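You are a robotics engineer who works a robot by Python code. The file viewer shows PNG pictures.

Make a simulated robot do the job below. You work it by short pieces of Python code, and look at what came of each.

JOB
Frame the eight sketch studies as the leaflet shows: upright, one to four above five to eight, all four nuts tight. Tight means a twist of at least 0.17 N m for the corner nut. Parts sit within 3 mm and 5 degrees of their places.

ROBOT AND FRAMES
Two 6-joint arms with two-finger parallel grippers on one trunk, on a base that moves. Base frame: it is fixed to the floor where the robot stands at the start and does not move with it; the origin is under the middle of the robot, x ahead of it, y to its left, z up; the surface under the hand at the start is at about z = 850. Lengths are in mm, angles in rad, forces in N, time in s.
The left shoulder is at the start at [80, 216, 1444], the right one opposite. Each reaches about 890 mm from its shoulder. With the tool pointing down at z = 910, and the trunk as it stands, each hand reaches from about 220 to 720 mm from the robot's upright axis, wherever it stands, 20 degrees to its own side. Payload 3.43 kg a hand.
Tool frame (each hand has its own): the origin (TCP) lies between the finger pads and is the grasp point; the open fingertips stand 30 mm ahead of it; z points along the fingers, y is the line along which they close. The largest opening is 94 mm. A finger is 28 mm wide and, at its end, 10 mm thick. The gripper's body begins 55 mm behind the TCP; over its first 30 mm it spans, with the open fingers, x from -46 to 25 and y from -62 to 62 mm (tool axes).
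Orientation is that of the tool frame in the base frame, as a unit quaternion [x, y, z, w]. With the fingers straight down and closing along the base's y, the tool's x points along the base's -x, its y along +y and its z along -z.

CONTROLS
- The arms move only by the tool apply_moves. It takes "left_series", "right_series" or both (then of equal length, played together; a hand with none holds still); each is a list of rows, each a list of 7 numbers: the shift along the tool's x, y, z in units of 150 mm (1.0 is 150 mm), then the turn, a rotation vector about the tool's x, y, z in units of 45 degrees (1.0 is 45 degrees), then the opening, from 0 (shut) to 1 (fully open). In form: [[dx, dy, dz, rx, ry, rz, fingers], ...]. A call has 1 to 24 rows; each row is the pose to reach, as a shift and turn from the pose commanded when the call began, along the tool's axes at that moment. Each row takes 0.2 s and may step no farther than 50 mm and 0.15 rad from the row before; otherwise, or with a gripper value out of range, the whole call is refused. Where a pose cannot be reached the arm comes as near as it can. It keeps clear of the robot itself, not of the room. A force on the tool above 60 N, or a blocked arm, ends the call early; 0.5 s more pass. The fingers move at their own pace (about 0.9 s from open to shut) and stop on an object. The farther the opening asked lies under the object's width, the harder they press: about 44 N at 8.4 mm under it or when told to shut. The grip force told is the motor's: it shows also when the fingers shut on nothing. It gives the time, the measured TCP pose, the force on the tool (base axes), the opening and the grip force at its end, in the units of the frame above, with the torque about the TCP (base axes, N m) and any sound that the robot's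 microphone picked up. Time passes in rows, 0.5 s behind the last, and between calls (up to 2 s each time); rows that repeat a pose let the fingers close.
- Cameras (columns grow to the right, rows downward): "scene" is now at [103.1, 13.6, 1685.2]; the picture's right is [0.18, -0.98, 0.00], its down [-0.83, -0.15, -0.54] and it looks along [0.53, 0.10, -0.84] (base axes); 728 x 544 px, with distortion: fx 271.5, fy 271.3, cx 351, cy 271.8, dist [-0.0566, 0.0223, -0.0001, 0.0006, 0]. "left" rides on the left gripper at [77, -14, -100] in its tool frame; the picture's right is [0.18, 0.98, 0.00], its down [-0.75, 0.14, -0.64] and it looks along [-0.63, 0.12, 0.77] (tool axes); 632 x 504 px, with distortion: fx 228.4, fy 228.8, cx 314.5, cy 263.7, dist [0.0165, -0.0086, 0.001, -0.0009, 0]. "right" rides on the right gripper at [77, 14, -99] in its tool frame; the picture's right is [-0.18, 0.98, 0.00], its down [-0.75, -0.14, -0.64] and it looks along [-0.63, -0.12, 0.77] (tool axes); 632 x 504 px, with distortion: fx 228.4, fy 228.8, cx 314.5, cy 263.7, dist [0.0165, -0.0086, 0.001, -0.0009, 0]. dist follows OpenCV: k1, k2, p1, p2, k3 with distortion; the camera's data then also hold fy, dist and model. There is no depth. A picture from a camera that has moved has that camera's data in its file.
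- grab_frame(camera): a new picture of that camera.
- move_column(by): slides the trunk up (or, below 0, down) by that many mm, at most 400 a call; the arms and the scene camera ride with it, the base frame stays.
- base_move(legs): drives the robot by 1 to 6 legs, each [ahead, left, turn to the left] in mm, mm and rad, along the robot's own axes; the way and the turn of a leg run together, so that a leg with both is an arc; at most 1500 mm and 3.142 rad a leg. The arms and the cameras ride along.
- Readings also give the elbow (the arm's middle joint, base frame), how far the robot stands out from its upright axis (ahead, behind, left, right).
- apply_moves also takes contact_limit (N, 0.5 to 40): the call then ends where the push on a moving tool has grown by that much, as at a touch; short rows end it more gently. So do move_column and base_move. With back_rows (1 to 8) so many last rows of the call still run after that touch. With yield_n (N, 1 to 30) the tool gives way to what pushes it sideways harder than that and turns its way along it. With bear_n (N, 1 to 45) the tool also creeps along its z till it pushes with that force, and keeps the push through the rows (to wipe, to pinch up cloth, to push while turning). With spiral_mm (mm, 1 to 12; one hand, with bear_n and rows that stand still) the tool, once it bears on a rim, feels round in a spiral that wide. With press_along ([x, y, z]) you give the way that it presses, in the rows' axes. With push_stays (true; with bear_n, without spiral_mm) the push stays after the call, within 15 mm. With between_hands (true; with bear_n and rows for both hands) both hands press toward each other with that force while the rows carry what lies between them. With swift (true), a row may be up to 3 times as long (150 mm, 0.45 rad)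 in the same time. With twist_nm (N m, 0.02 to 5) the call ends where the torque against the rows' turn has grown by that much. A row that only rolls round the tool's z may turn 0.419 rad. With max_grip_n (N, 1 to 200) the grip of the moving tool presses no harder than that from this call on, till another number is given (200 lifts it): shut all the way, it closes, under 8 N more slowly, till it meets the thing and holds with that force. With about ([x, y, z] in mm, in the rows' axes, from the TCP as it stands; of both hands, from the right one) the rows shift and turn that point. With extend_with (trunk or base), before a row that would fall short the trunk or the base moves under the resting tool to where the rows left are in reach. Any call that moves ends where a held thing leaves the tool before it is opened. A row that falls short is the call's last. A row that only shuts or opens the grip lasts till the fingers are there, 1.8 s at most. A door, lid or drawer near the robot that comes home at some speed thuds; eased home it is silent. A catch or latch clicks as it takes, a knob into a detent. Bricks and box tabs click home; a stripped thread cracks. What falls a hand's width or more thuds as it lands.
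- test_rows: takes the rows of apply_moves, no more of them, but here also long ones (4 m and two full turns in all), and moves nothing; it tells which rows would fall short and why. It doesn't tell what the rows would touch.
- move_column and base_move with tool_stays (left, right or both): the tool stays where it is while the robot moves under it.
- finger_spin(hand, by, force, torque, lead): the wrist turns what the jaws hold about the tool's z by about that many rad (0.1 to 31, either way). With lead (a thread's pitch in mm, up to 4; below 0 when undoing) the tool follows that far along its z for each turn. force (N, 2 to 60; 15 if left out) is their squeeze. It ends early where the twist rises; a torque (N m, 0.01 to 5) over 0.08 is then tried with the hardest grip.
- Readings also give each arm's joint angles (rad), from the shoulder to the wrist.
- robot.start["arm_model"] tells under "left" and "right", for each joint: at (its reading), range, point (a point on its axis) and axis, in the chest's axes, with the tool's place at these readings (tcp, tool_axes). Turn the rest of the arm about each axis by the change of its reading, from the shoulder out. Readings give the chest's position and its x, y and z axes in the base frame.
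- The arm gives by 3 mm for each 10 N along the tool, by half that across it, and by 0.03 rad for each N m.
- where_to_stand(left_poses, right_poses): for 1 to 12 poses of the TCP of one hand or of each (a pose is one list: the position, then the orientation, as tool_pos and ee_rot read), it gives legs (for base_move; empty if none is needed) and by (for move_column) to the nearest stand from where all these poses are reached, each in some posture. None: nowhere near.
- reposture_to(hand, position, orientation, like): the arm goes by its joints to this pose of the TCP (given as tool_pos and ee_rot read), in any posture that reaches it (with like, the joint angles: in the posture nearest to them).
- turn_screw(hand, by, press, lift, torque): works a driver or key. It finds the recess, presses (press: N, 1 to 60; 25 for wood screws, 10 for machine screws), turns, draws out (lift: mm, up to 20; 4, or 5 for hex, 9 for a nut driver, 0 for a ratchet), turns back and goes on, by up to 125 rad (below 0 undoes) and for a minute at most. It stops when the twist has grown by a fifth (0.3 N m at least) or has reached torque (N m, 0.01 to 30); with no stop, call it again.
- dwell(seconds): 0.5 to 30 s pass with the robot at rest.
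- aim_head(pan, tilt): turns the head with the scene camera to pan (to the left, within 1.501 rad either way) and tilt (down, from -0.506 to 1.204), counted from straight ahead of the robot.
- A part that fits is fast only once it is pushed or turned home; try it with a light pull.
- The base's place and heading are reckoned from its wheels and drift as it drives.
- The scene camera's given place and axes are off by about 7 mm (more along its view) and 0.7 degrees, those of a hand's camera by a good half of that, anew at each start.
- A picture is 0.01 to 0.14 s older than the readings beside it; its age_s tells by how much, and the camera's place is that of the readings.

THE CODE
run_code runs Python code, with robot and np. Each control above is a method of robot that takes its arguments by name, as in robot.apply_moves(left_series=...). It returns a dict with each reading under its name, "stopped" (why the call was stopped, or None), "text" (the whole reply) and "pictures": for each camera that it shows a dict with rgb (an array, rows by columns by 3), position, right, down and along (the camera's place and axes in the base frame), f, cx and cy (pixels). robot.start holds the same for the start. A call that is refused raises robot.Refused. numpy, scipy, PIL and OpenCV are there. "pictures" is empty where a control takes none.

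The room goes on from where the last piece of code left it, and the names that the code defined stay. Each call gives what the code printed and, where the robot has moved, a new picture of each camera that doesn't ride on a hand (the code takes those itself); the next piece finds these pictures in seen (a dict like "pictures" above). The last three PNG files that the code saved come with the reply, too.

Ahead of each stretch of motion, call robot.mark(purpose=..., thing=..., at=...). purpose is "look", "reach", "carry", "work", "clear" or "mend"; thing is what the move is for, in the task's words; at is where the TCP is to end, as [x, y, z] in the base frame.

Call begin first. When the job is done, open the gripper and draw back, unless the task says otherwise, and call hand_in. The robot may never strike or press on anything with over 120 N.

Request:
begin()

```text
The code runs in /workdir/runs/start0.
time: 0.0
left_tool_pos: [492.0, 360.4, 1000.7]
left_ee_rot: [0.0, 1.0, 0.0, -0.001]
left_wrist_force: [0.0, -0.3, 0.2]
left_ft_torque: [0.02, 0.0, -0.03]
left_finger_gap: 94.0
left_grip_force: 0.1
left_joint angles: [0.339, 0.272, 0.0, 1.735, 0.0, -2.007, -0.339]
left_elbow: [210.3, 259.0, 1103.1]
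right_tool_pos: [504.4, -127.3, 1000.3]
right_ee_rot: [0.0, 1.0, 0.001, 0.0]
right_wrist_force: [0.3, 0.0, -0.6]
right_ft_torque: [0.01, -0.01, 0.01]
right_finger_gap: 94.0
right_grip_force: 0.1
right_joint angles: [-0.202, 0.265, 0.0, 1.744, 0.0, -2.009, 0.202]
right_elbow: [205.8, -188.1, 1104.5]
trunk travel left (down, up): [-775.0, 65.0]
robot x, y, heading: [-0.8, -2.1, -0.005]
stands out: [552.0, 332.0, 422.0, 304.0]
chest position: [0.2, -0.2, 1443.6]
chest axes: [[1.0, 0.0, -0.0002], [0.0, 1.0, 0.0], [0.0002, 0.0, 1.0]]
head pan, tilt: [0.185, 1.002]
at 0 s; pictures: scene
```

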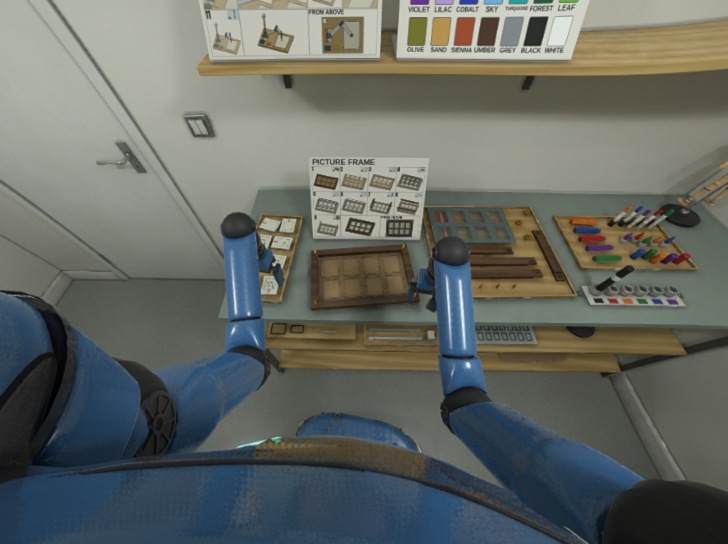

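```python
from PIL import Image
import cv2, os
print(robot.start.keys())
print(robot.start['arm_model'])
def save(p,name,crop=None,scale=1):
    im=Image.fromarray(p['rgb'])
    if crop: im=im.crop(crop)
    if scale!=1: im=im.resize((int(im.width*scale),int(im.height*scale)),Image.LANCZOS)
    im.save(name)
s=robot.grab_frame(camera='scene'); print(s.keys()); 
S=s['pictures']['scene']; print({k:v for k,v in S.items() if k!='rgb'})
L=robot.grab_frame(camera='left')['pictures']['left']
R=robot.grab_frame(camera='right')['pictures']['right']
save(S,'s.png',(220,140,600,330),4)
save(L,'l.png',None,2);save(R,'r.png',None,2)
```

```text
dict_keys(['stopped', 'text', 'time', 'left_tool_pos', 'left_ee_rot', 'left_wrist_force', 'left_ft_torque', 'left_finger_gap', 'left_grip_force', 'left_joint angles', 'left_elbow', 'right_tool_pos', 'right_ee_rot', 'right_wrist_force', 'right_ft_torque', 'right_finger_gap', 'right_grip_force', 'right_joint angles', 'right_elbow', 'trunk travel left (down, up)', 'robot x, y, heading', 'stands out', 'chest position', 'chest axes', 'head pan, tilt', 'pictures', 'arm_model'])
{'left': {'at': [0.33807, 0.27175, 0.0, 1.73503, 0.0, -2.00678, -0.33807], 'range': [[-1.8675, 1.8675], [-1.15192, 2.16421], [0.0, 0.0], [0.03491, 2.56563], [-2.86234, 2.86234], [-2.00713, 2.00713], [-3.00197, 3.00197]], 'point': [[79.7, 215.6, 102.1], [79.7, 215.6, 0.2], [107.2, 225.2, -104.5], [205.2, 259.7, -338.9], [306.8, 295.4, -329.5], [491.4, 360.3, -238.3], [491.5, 360.3, -308.3]], 'axis': [[-0.0002, 0.0, 1.0], [0.3317, -0.9434, 0.0], [0.0, 0.0, 0.0], [0.3317, -0.9434, 0.0], [-0.855, -0.3006, -0.4225], [0.3317, -0.9434, 0.0], [-0.0001, -0.0001, 1.0]], 'slides': [False, False, False, False, False, False, False], 'tcp': [491.5, 360.3, -443.3], 'tool_axes': [[-1.0, -0.0001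, -0.0001], [-0.0001, 1.0, 0.0001], [0.0001, 0.0001, -1.0]]}, 'right': {'at': [-0.20316, 0.26564, 0.0, 1.74393, 0.0, -2.00957, 0.20298], 'range': [[-1.8675, 1.8675], [-1.15192, 2.16421], [0.0, 0.0], [0.03491, 2.56563], [-2.86234, 2.86234], [-2.00713, 2.00713], [-3.00197, 3.00197]], 'point': [[79.7, -215.7, 102.1], [79.7, -215.7, 0.2], [107.6, -209.9, -104.7], [207.9, -189.3, -339.8], [313.4, -167.6, -330.1], [504.8, -128.1, -238.3], [504.9, -128.1, -308.3]], 'axis': [[0.0002, 0.0, -1.0], [0.2017, -0.9794, 0.0], [0.0, 0.0, 0.0], [0.2017, -0.9794, 0.0], [0.8866, 0.1826, 0.425], [0.2017, -0.9795, 0.0001], [0.0002, 0.0, -1.0]], 'slides': [False, False, False, False, False, False, False], 'tcp': [504.9, -128.1, -443.3], 'tool_axes': [[-1.0, 0.0, -0.0002], [0.0, 1.0, 0.0], [0.0002, 0.0, -1.0]]}}
dict_keys(['stopped', 'text', 'taken', 'pictures'])
{'position': array([ 103.1,   13.6, 1685.2]), 'right': array([ 0.1833, -0.9831,  0.    ]), 'down': array([-0.8283, -0.1544, -0.5385]), 'along': array([ 0.5294,  0.0987, -0.8426]), 'f': 271.5, 'cx': 351.0, 'cy': 271.8, 'fy': 271.3, 'dist': array([-0.0566,  0.0223, -0.0001,  0.0006,  0.    ]), 'model': 'radial', 'age_s': 0.049}
at 0 s; pictures: s.png, l.png, r.png
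```

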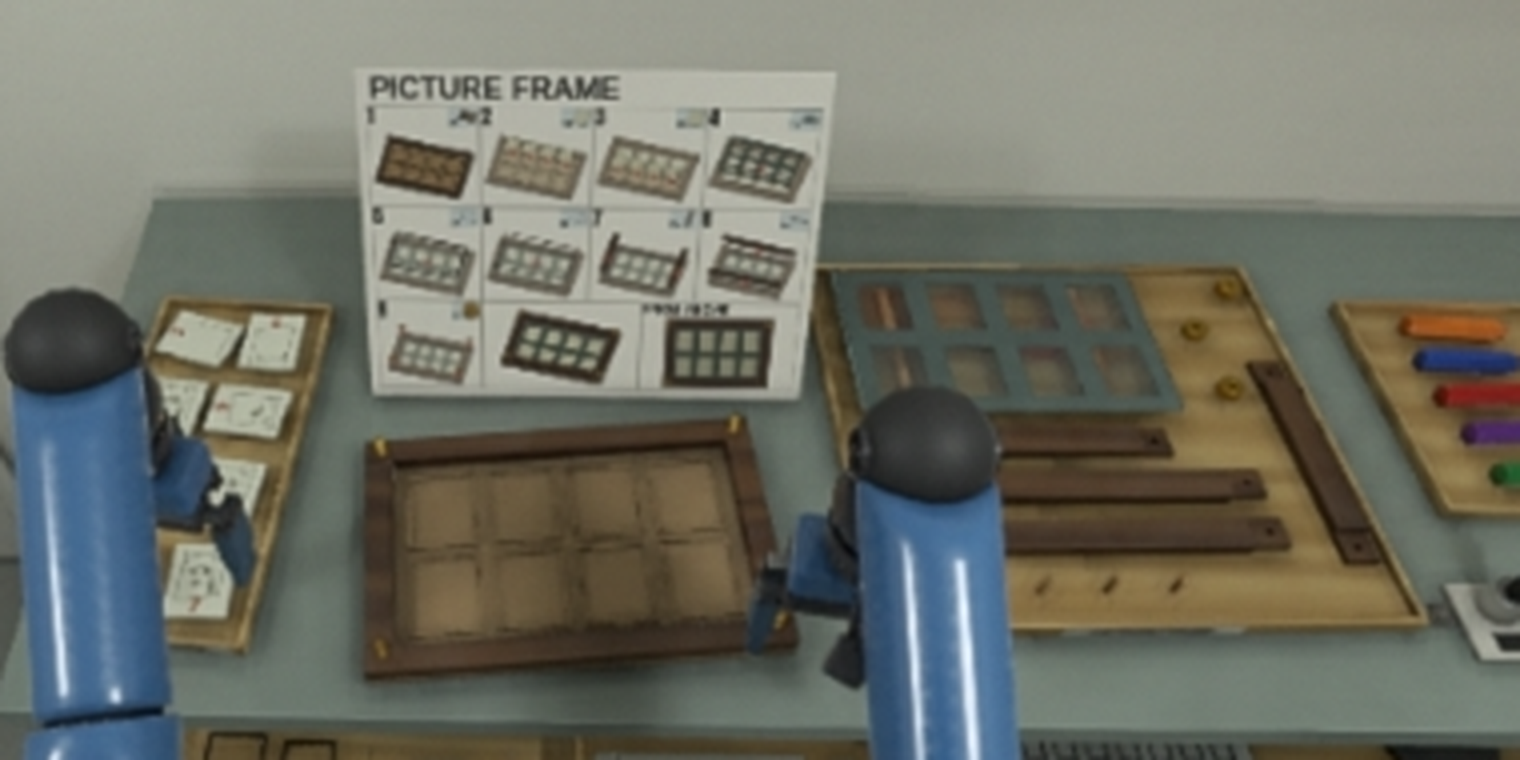

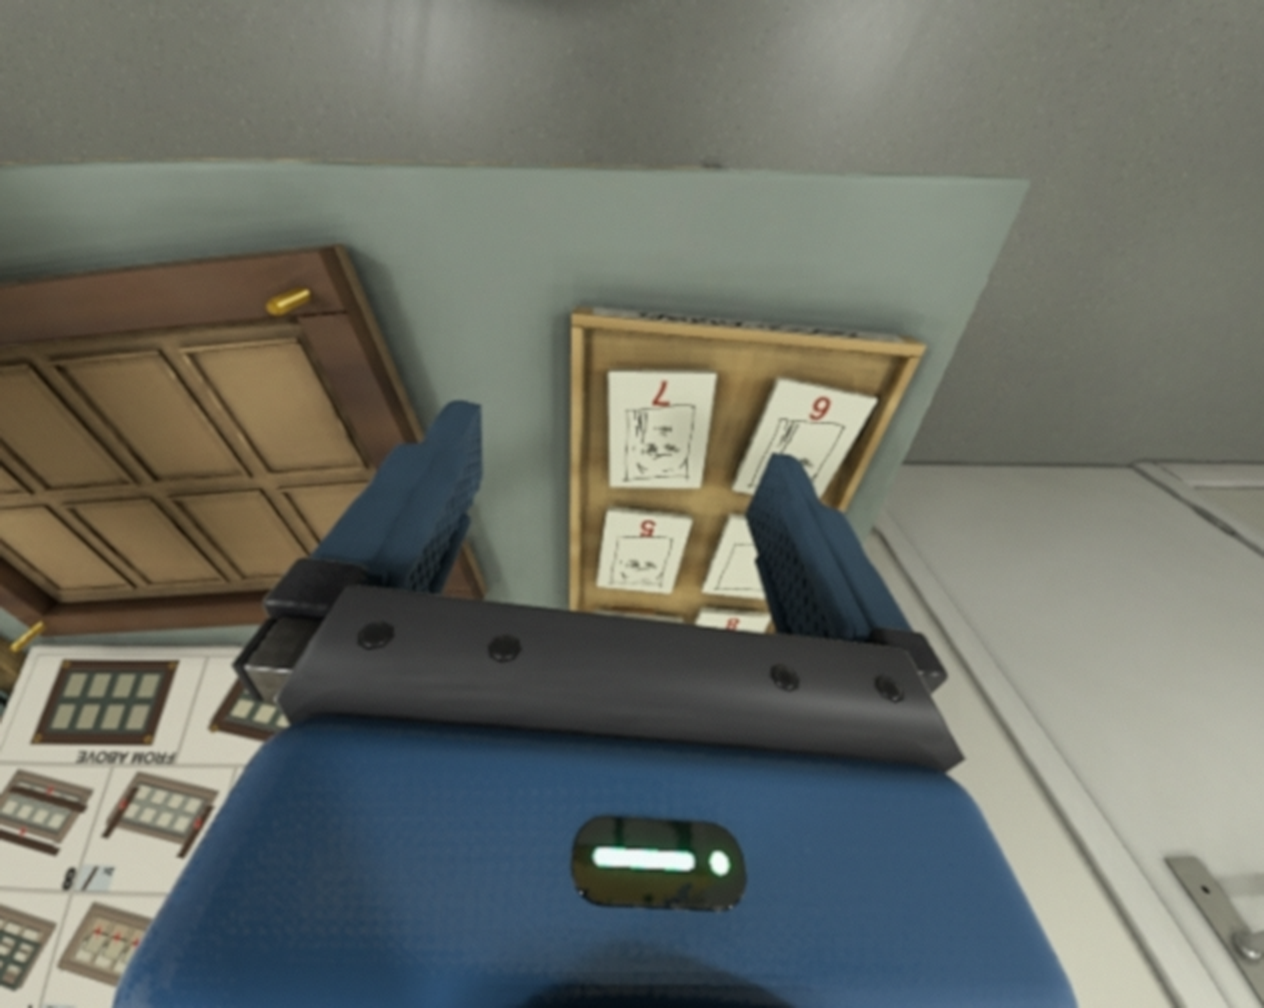

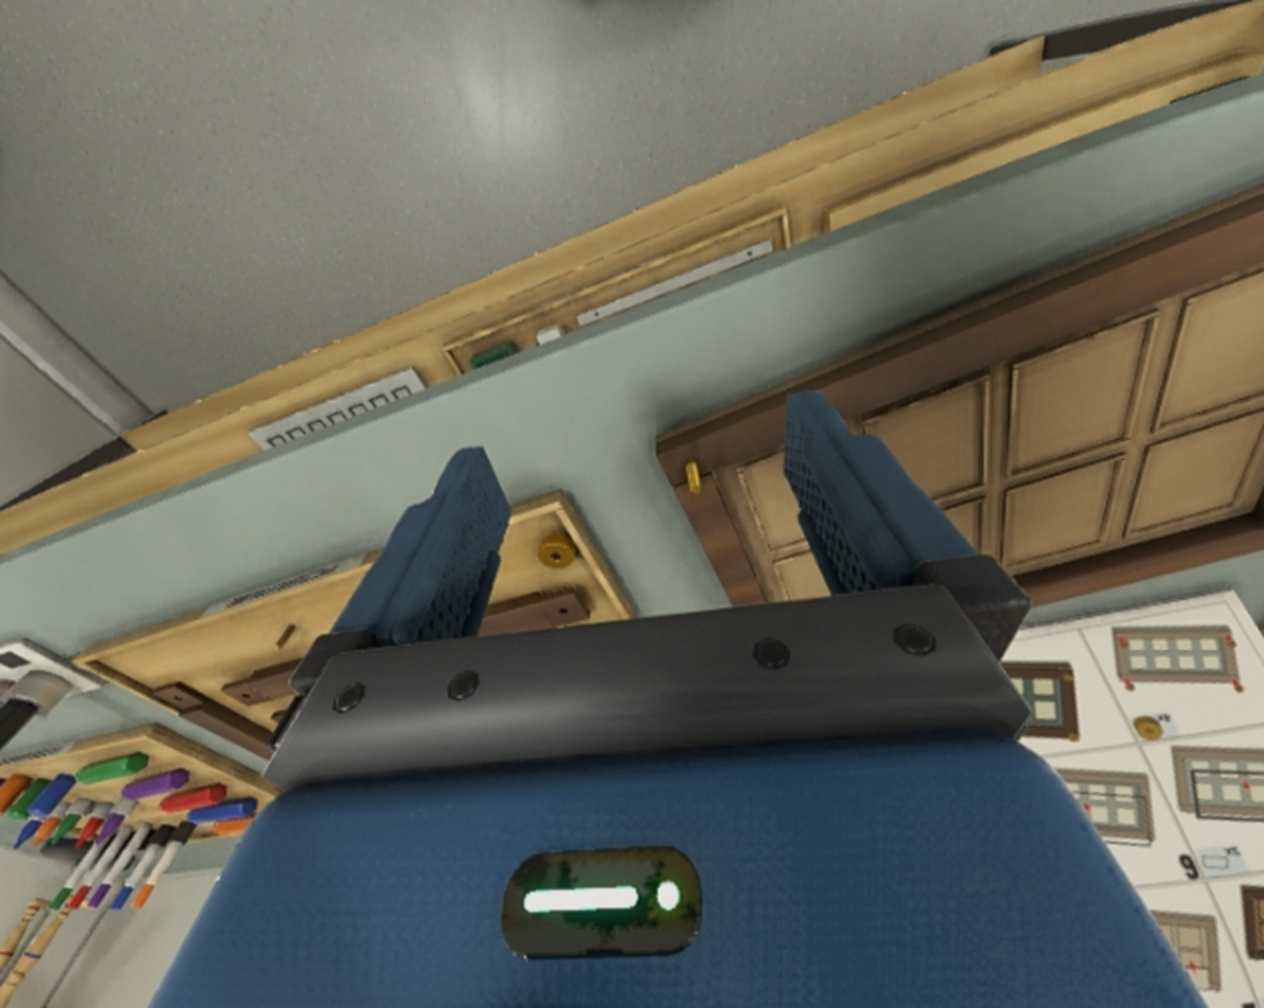

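```python
def avg(cam,n=6):
    ps=[robot.grab_frame(camera=cam)['pictures'][cam] for _ in range(n)]
    p=dict(ps[-1]); p['rgb']=np.clip(np.mean([q['rgb'].astype(float) for q in ps],0)+.5,0,255).astype(np.uint8); return p
S=avg('scene');L=avg('left');R=avg('right')
save(S,'s.png',(304,152,434,244),11)
Image.fromarray(L['rgb']).crop((0,300,170,504)).rotate(180).resize((170*6,204*6),Image.BICUBIC).save('l.png')
Image.fromarray(R['rgb']).crop((480,280,632,504)).rotate(180).resize((152*6,224*6),Image.BICUBIC).save('r.png')
```

```text
at 0 s; pictures: s.png, l.png, r.png
```

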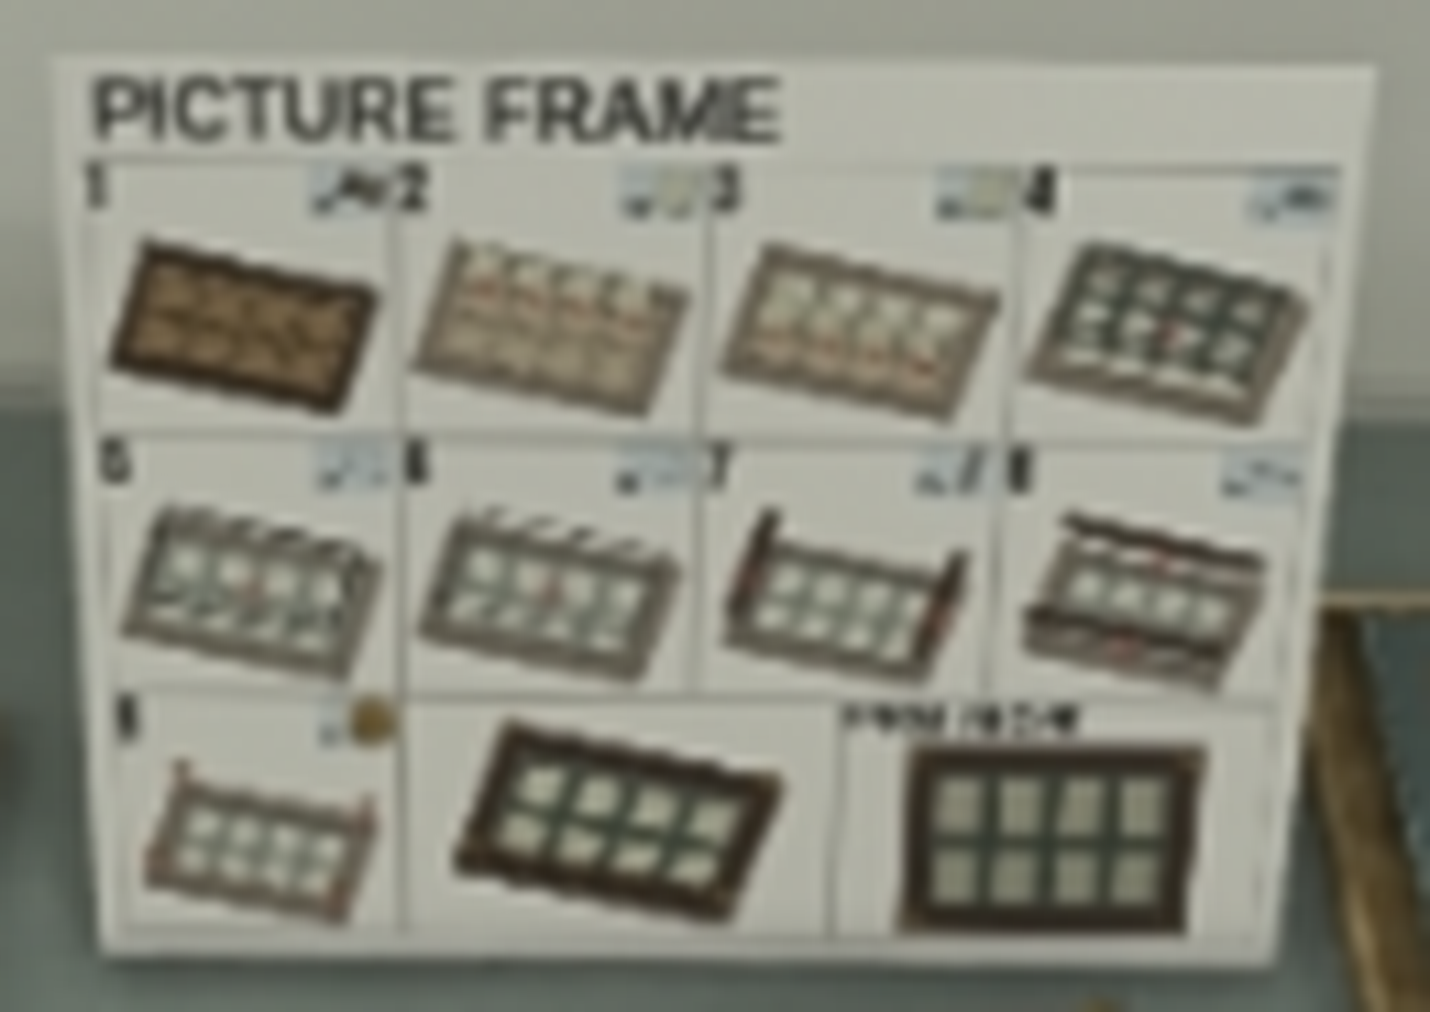

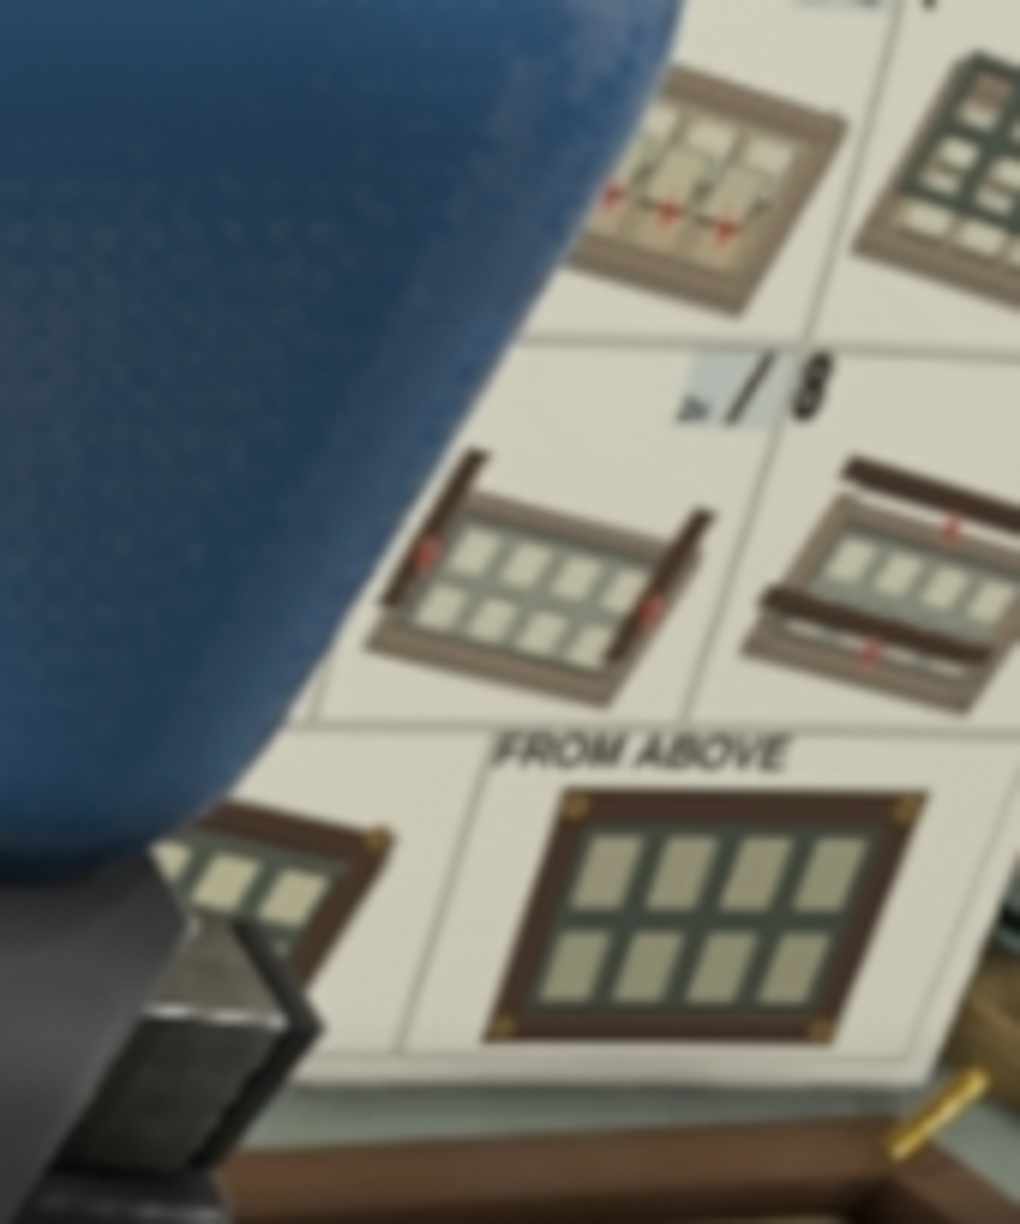

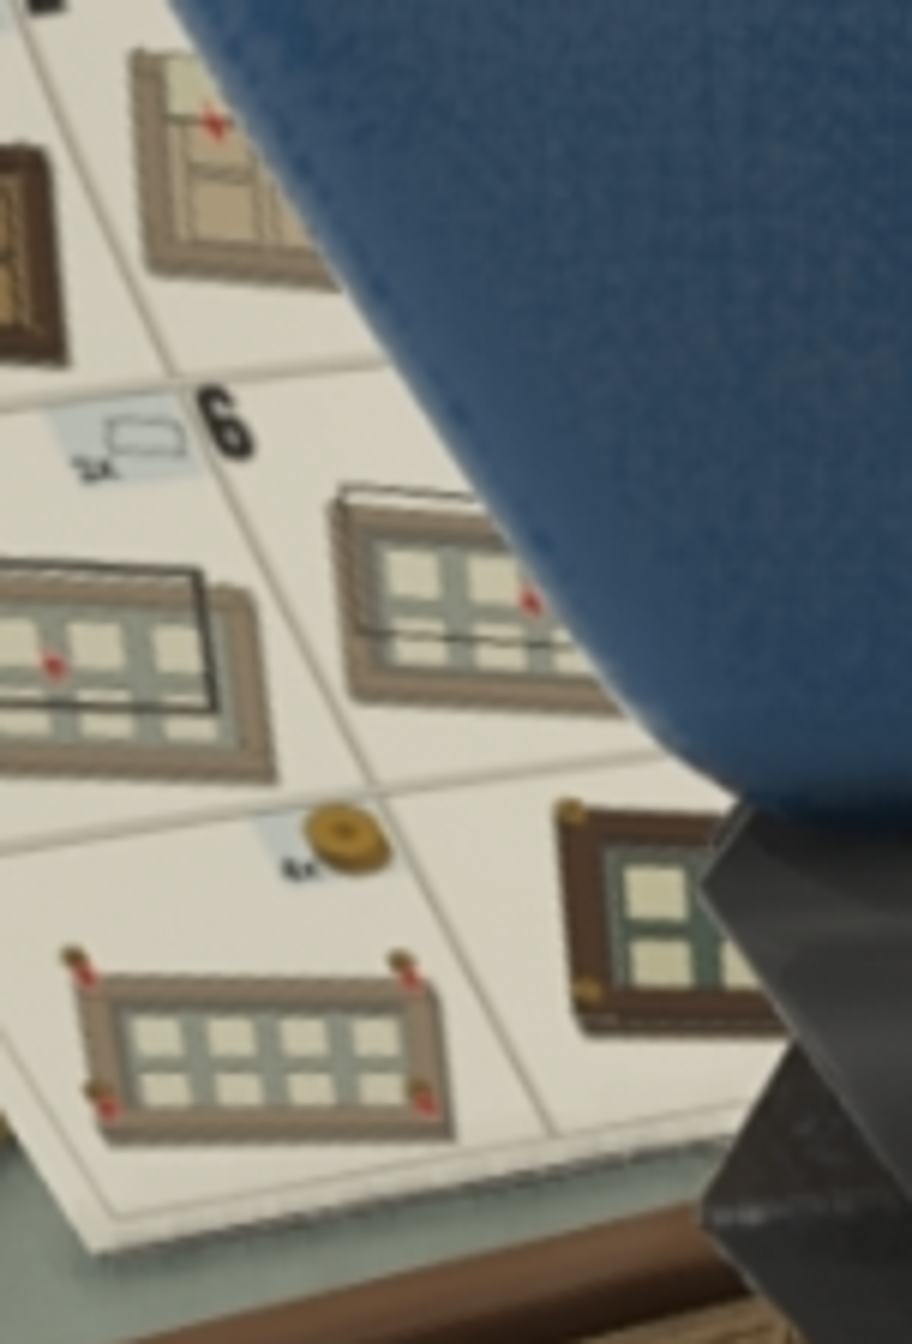

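```python
from scipy.spatial.transform import Rotation as Rot
def KD(p): return np.array([[p['f'],0,p['cx']],[0,p.get('fy',p['f']),p['cy']],[0,0,1.]]),np.array(p['dist'],float)
def Rc(p): return np.array([p['right'],p['down'],p['along']],float)
def proj(p,P):
    P=np.asarray(P,float); sh=P.shape[:-1]
    c=(P.reshape(-1,3)-p['position'])@Rc(p).T
    z=np.where(c[:,2]>1e-3,c[:,2],np.nan)
    x=c[:,0]/z;y=c[:,1]/z
    k1,k2,p1,p2,k3=p['dist'];r2=x*x+y*y
    rad=1+k1*r2+k2*r2**2+k3*r2**3
    xd=x*rad+2*p1*x*y+p2*(r2+2*x*x);yd=y*rad+p1*(r2+2*y*y)+2*p2*x*y
    u=p['f']*xd+p['cx'];v=p['fy']*yd+p['cy']
    bad=r2>4.5; u[bad]=np.nan; v[bad]=np.nan
    return np.stack([u,v],-1).reshape(sh+(2,))
def ray(p,uv):
    K,D=KD(p); uv=np.asarray(uv,float).reshape(-1,1,2)
    n=cv2.undistortPointsIter(uv,K,D,None,None,(3,100,1e-9)).reshape(-1,2)
    d=np.c_[n,np.ones(len(n))]@Rc(p); return d/np.linalg.norm(d,axis=1,keepdims=True)
def onz(p,uv,z):
    d=ray(p,uv); t=(z-p['position'][2])/d[:,2]; return p['position']+d*t[:,None]
def tri(obs):
    A=np.zeros((3,3));b=np.zeros(3)
    for p,uv in obs:
        d=ray(p,uv)[0];M=np.eye(3)-np.outer(d,d);A+=M;b+=M@p['position']
    X=np.linalg.solve(A,b)
    return X,[np.round(proj(p,X)-uv,1) for p,uv in obs]
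def ortho(p,xr,yr,z,s=3,name=None,grid=50,interp=cv2.INTER_CUBIC):
    # top of image = +x, left = +y
    xs=np.arange(xr[1],xr[0],-1/s);ys=np.arange(yr[1],yr[0],-1/s)
    X,Y=np.meshgrid(xs,ys,indexing='ij')
    uv=proj(p,np.stack([X,Y,np.full_like(X,z)],-1)); uv=np.nan_to_num(uv,nan=-100).astype(np.float32)
    im=cv2.remap(p['rgb'],uv[...,0],uv[...,1],interp)
    if grid:
        for x in np.arange(np.ceil(xr[0]/grid)*grid,xr[1],grid):
            r=int(round((xr[1]-x)*s)); cv2.line(im,(0,r),(14,r),(255,0,0),1); cv2.putText(im,str(int(x)),(16,r+4),0,.45,(255,0,0),1)
            for y in np.arange(np.ceil(yr[0]/grid)*grid,yr[1],grid):
                c=int(round((yr[1]-y)*s)); cv2.drawMarker(im,(c,r),(255,0,0),cv2.MARKER_CROSS,7,1)
        for y in np.arange(np.ceil(yr[0]/grid)*grid,yr[1],grid):
            c=int(round((yr[1]-y)*s)); cv2.line(im,(c,0),(c,10),(255,0,0),1); cv2.putText(im,str(int(y)),(c-14,24),0,.45,(255,0,0),1)
    if name: Image.fromarray(im).save(name)
    return im
S0,L0,R0=S,L,R
ortho(S,(380,900),(-620,500),860,1.4,'s.png');
ortho(L,(380,800),(50,500),860,2.5,'l.png');
ortho(R,(380,800),(-500,200),860,2,'r.png');
```

```text
at 0 s; pictures: s.png, l.png, r.png
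```

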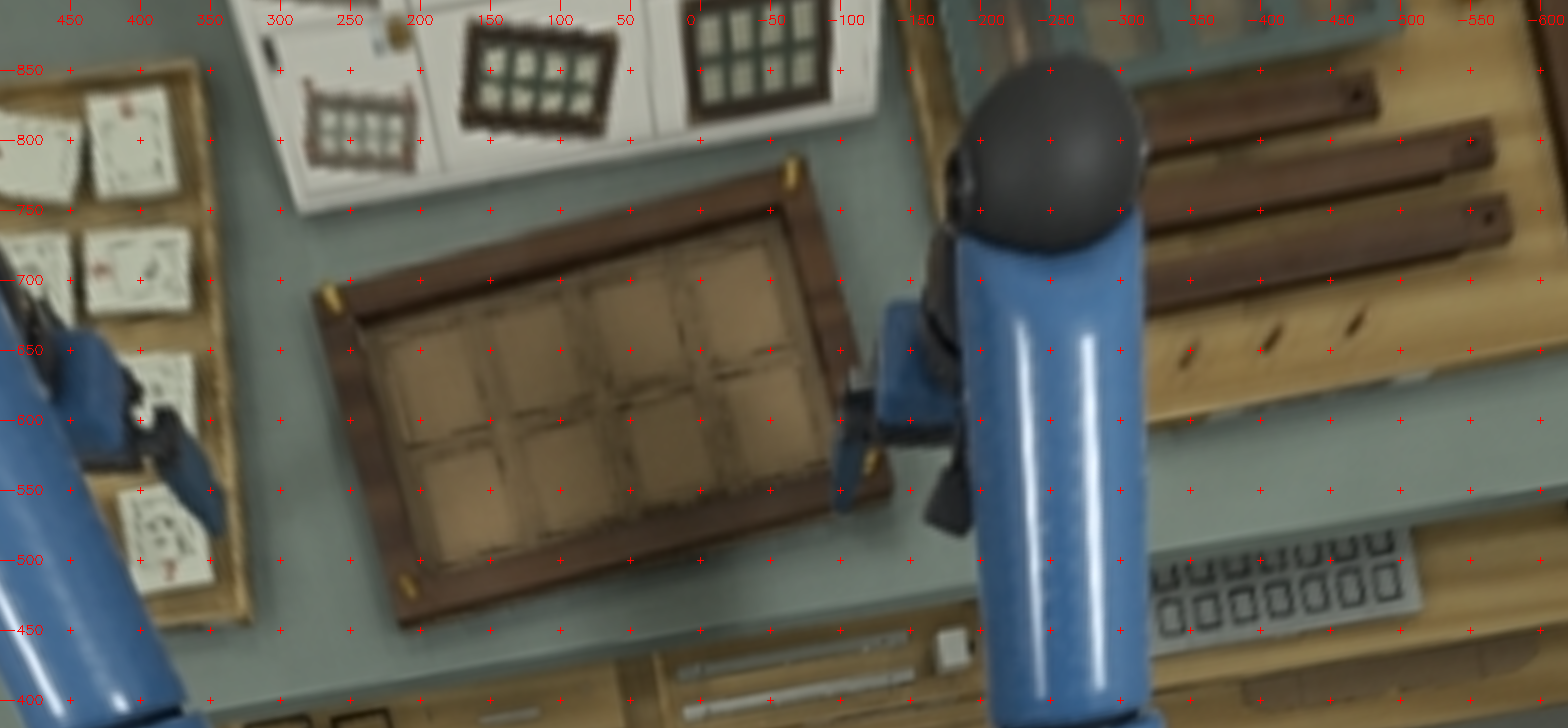

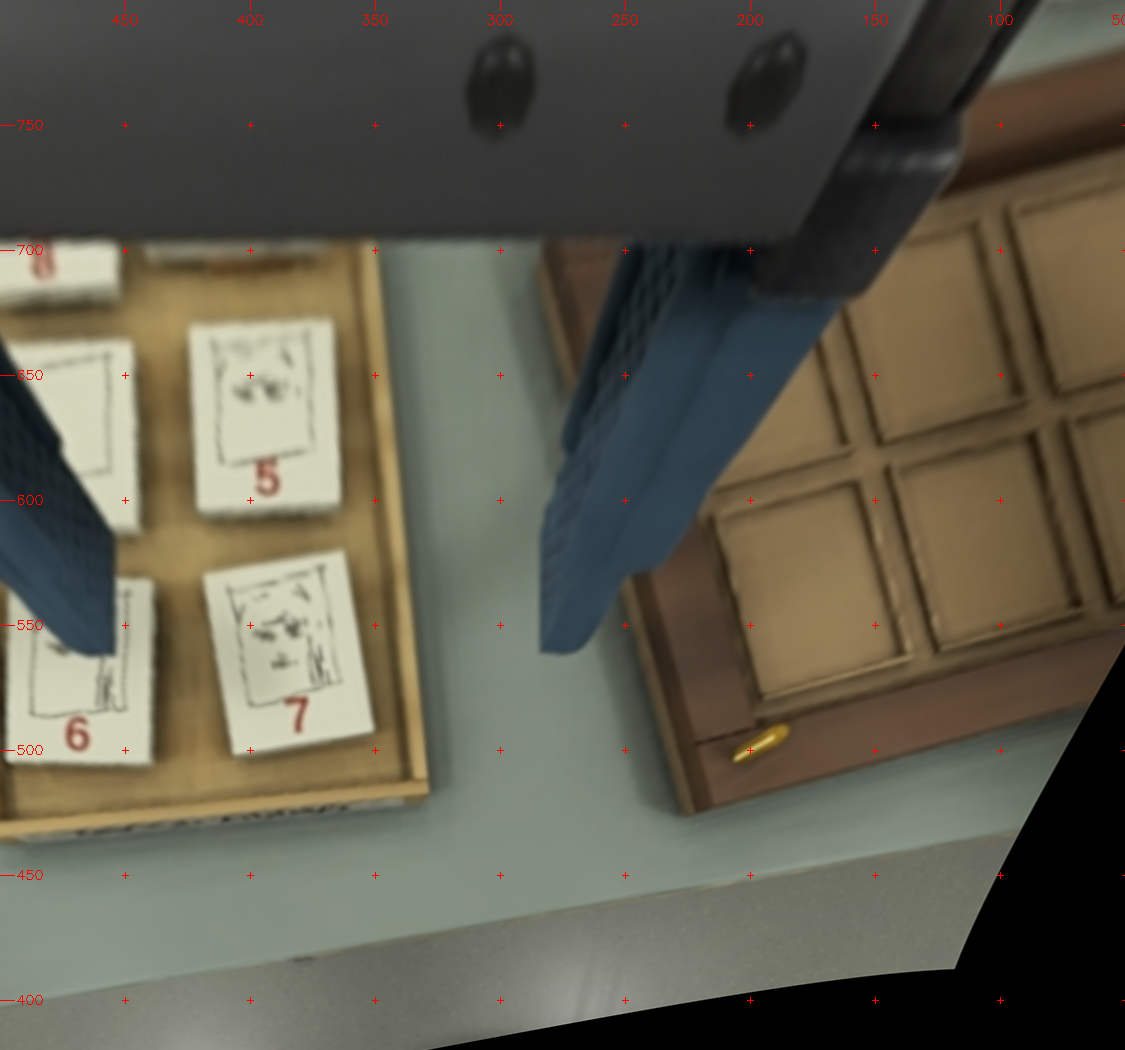

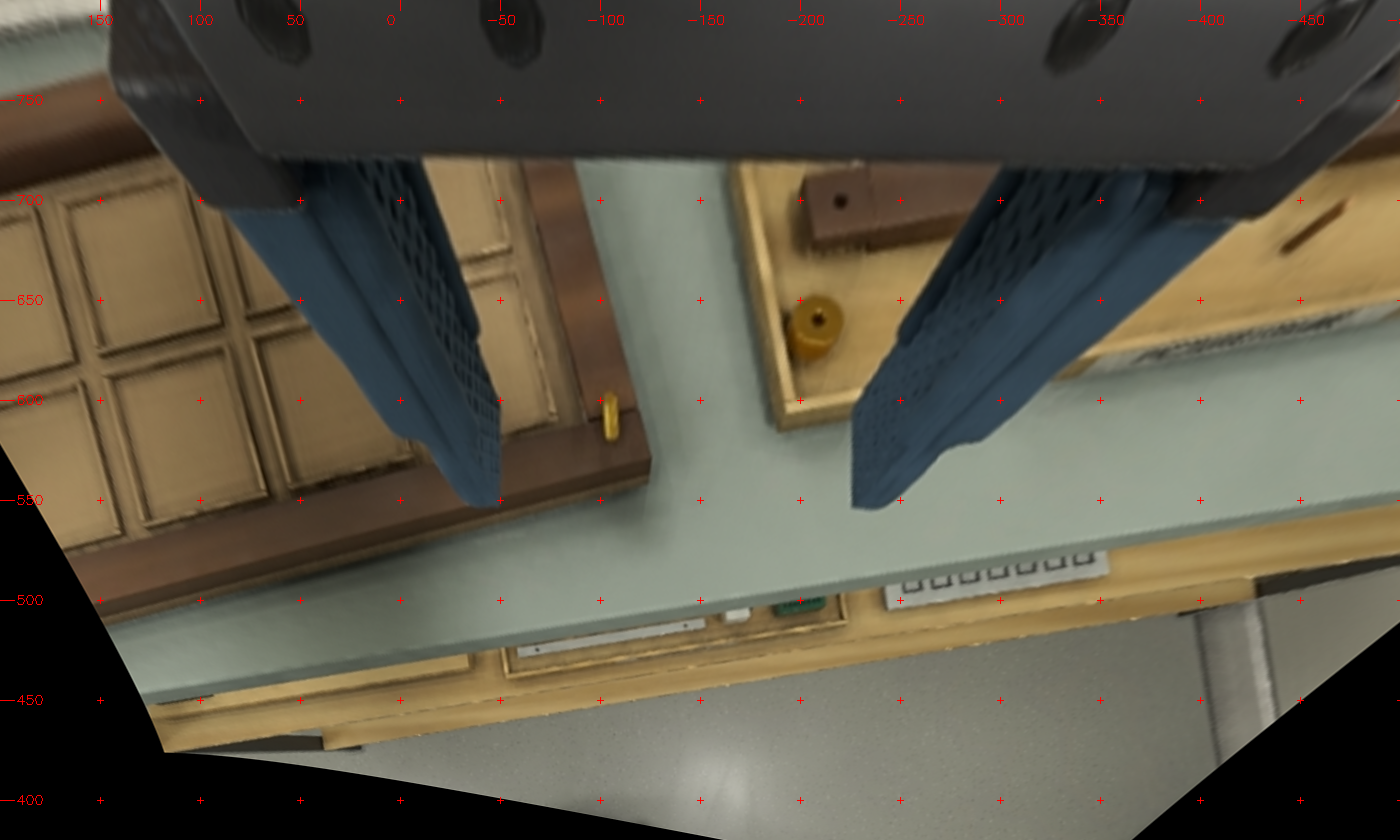

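```python
S=avg('scene',10)
save(S,'s.png',(415,195,590,305),8)
ortho(S,(560,1100),(-720,-100),860,2.2,'l.png');
save(S,'r.png',(215,200,320,315),8)
```

```text
at 0 s; pictures: s.png, l.png, r.png
```

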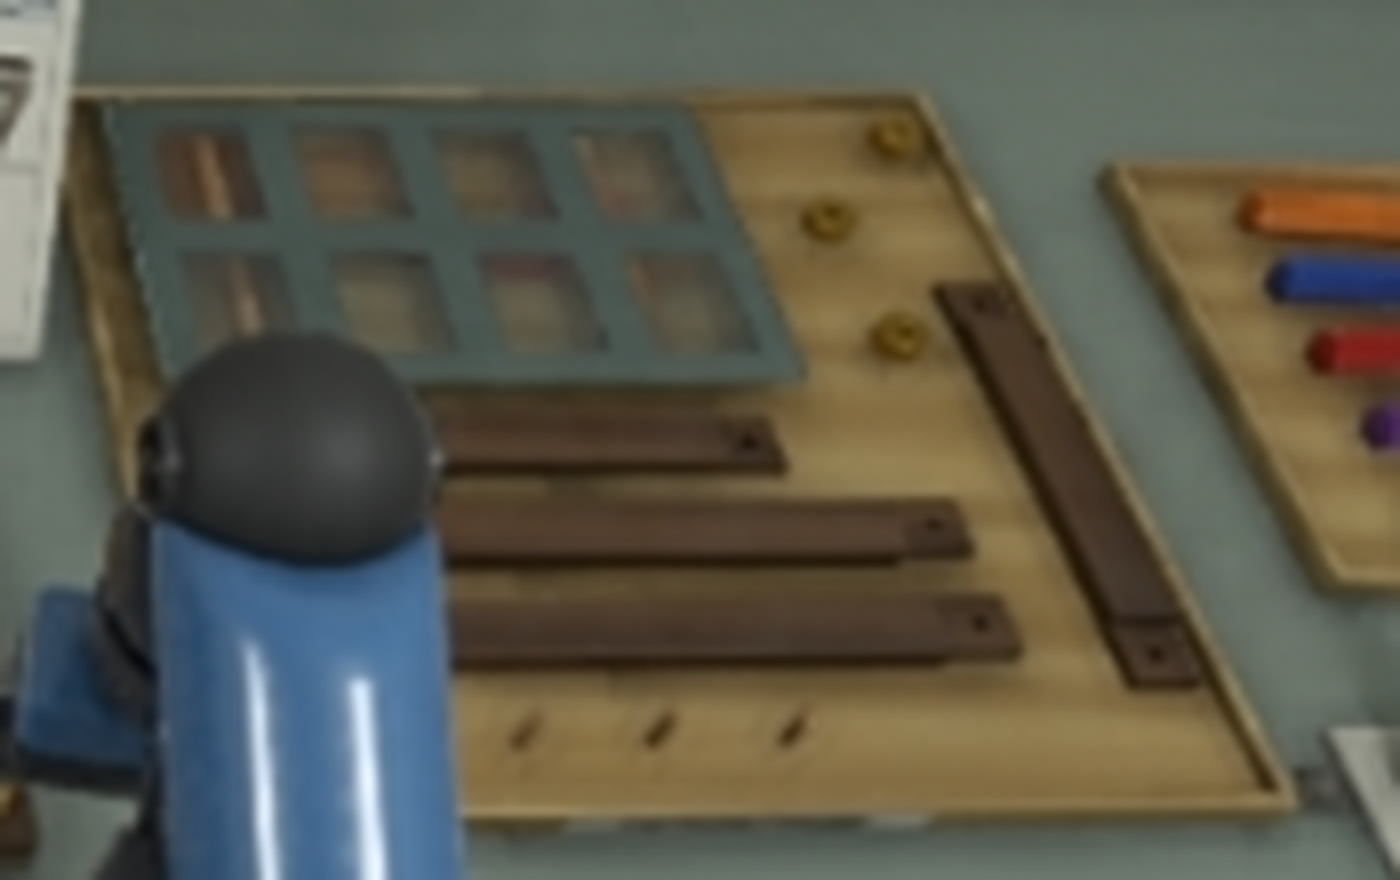

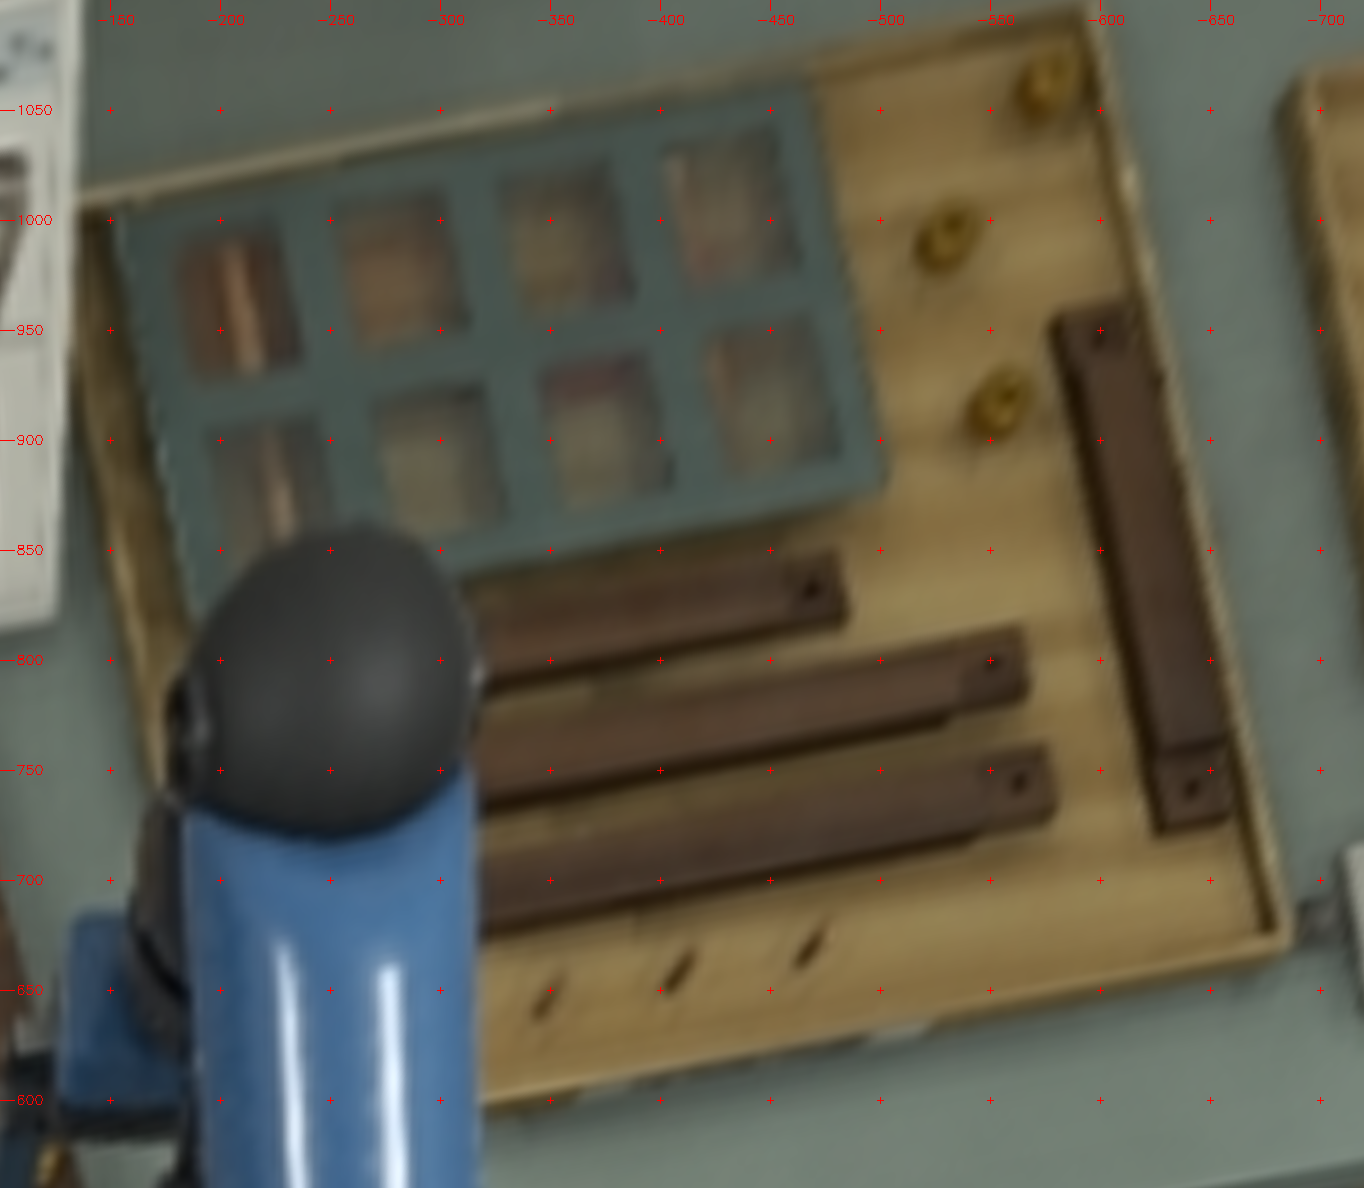

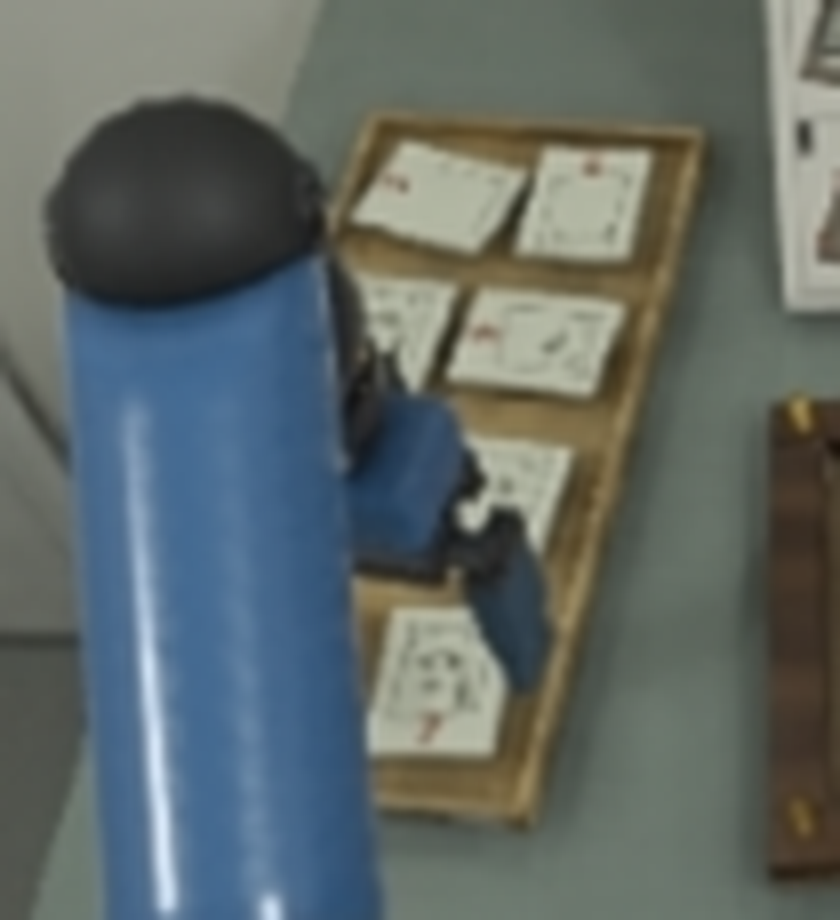

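```python
from scipy.optimize import least_squares
AM=robot.start['arm_model']
def fk(hand,q):
    m=AM[hand]; Rm=np.eye(3); t=np.zeros(3); pts=[]
    for i in range(7):
        a=np.array(m['axis'][i],float); p=np.array(m['point'][i],float)
        pts.append(Rm@p+t)
        if np.linalg.norm(a)<.5: continue
        Ri=Rot.from_rotvec(a/np.linalg.norm(a)*(q[i]-m['at'][i])).as_matrix()
        t=t+Rm@(p-Ri@p); Rm=Rm@Ri
    return Rm@np.array(m['tcp'])+t, Rm@np.array(m['tool_axes']).T, pts
def Rdown(yaw,tilt=0,roll=0):
    # tool down; yaw about base z (0: camera side toward robot); tilt>0: fingers lean forward (away from camera side)
    return (Rot.from_euler('z',yaw)*Rot.from_euler('y',-tilt)*Rot.from_euler('x',roll)*Rot.from_quat([0,1,0,0])).as_matrix()
def ik(hand,P,Rm,q0=None):
    m=AM[hand]; idx=[0,1,3,4,5,6]; rg=np.array(m['range'])[idx]
    q0=np.array(m['at'] if q0 is None else q0)[idx]; q0=np.clip(q0,rg[:,0]+1e-3,rg[:,1]-1e-3)
    def full(x): q=np.zeros(7);q[idx]=x;return q
    def f(x):
        p,r,_=fk(hand,full(x)); return np.r_[p-P,200*Rot.from_matrix(r@Rm.T).as_rotvec()]
    s=least_squares(f,q0,bounds=(rg[:,0],rg[:,1]))
    return full(s.x),np.linalg.norm(s.fun)
for dz in [0,-50,-100,-150,-200,-250,-300]:
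    out=[]
    for z in [885,950,1000]:
        ok=[d for d in range(200,760,10) if ik('left',np.array([80+d,216,z-1444-dz]),Rdown(0))[1]<.5]
        out.append((z,ok[0],ok[-1]) if ok else None)
    print(dz,out)
for z in [0,150,250,350]: print(z,onz(S,[[355,413],[297,432],[415,440]],z).round())
print(onz(S,[[400,322],[600,326]],850).round())
save(S,'s.png',(200,290,728,470),3)
```

```text
0 [(885, 200, 580), (950, 200, 620), (1000, 440, 640)]
-50 [(885, 200, 610), (950, 440, 640), (1000, 530, 650)]
-100 [(885, 200, 630), (950, 530, 650), (1000, 580, 670)]
-150 [(885, 510, 650), (950, 580, 670), (1000, 620, 670)]
-200 [(885, 570, 660), (950, 620, 670), (1000, 640, 680)]
-250 [(885, 610, 670), (950, 640, 680), (1000, 660, 680)]
-300 [(885, 640, 680), (950, 660, 680), (1000, 670, 680)]
0 [[ 245.   18.    0.]
 [  93.  310.    0.]
 [ 173. -322.    0.]]
150 [[ 232.   17.  150.]
 [  94.  284.  150.]
 [ 166. -292.  150.]]
250 [[ 224.   17.  250.]
 [  95.  266.  250.]
 [ 162. -272.  250.]]
350 [[ 215.   17.  350.]
 [  95.  249.  350.]
 [ 158. -252.  350.]]
[[ 465.  -82.  850.]
 [ 569. -743.  850.]]
at 0 s; pictures: s.png
```

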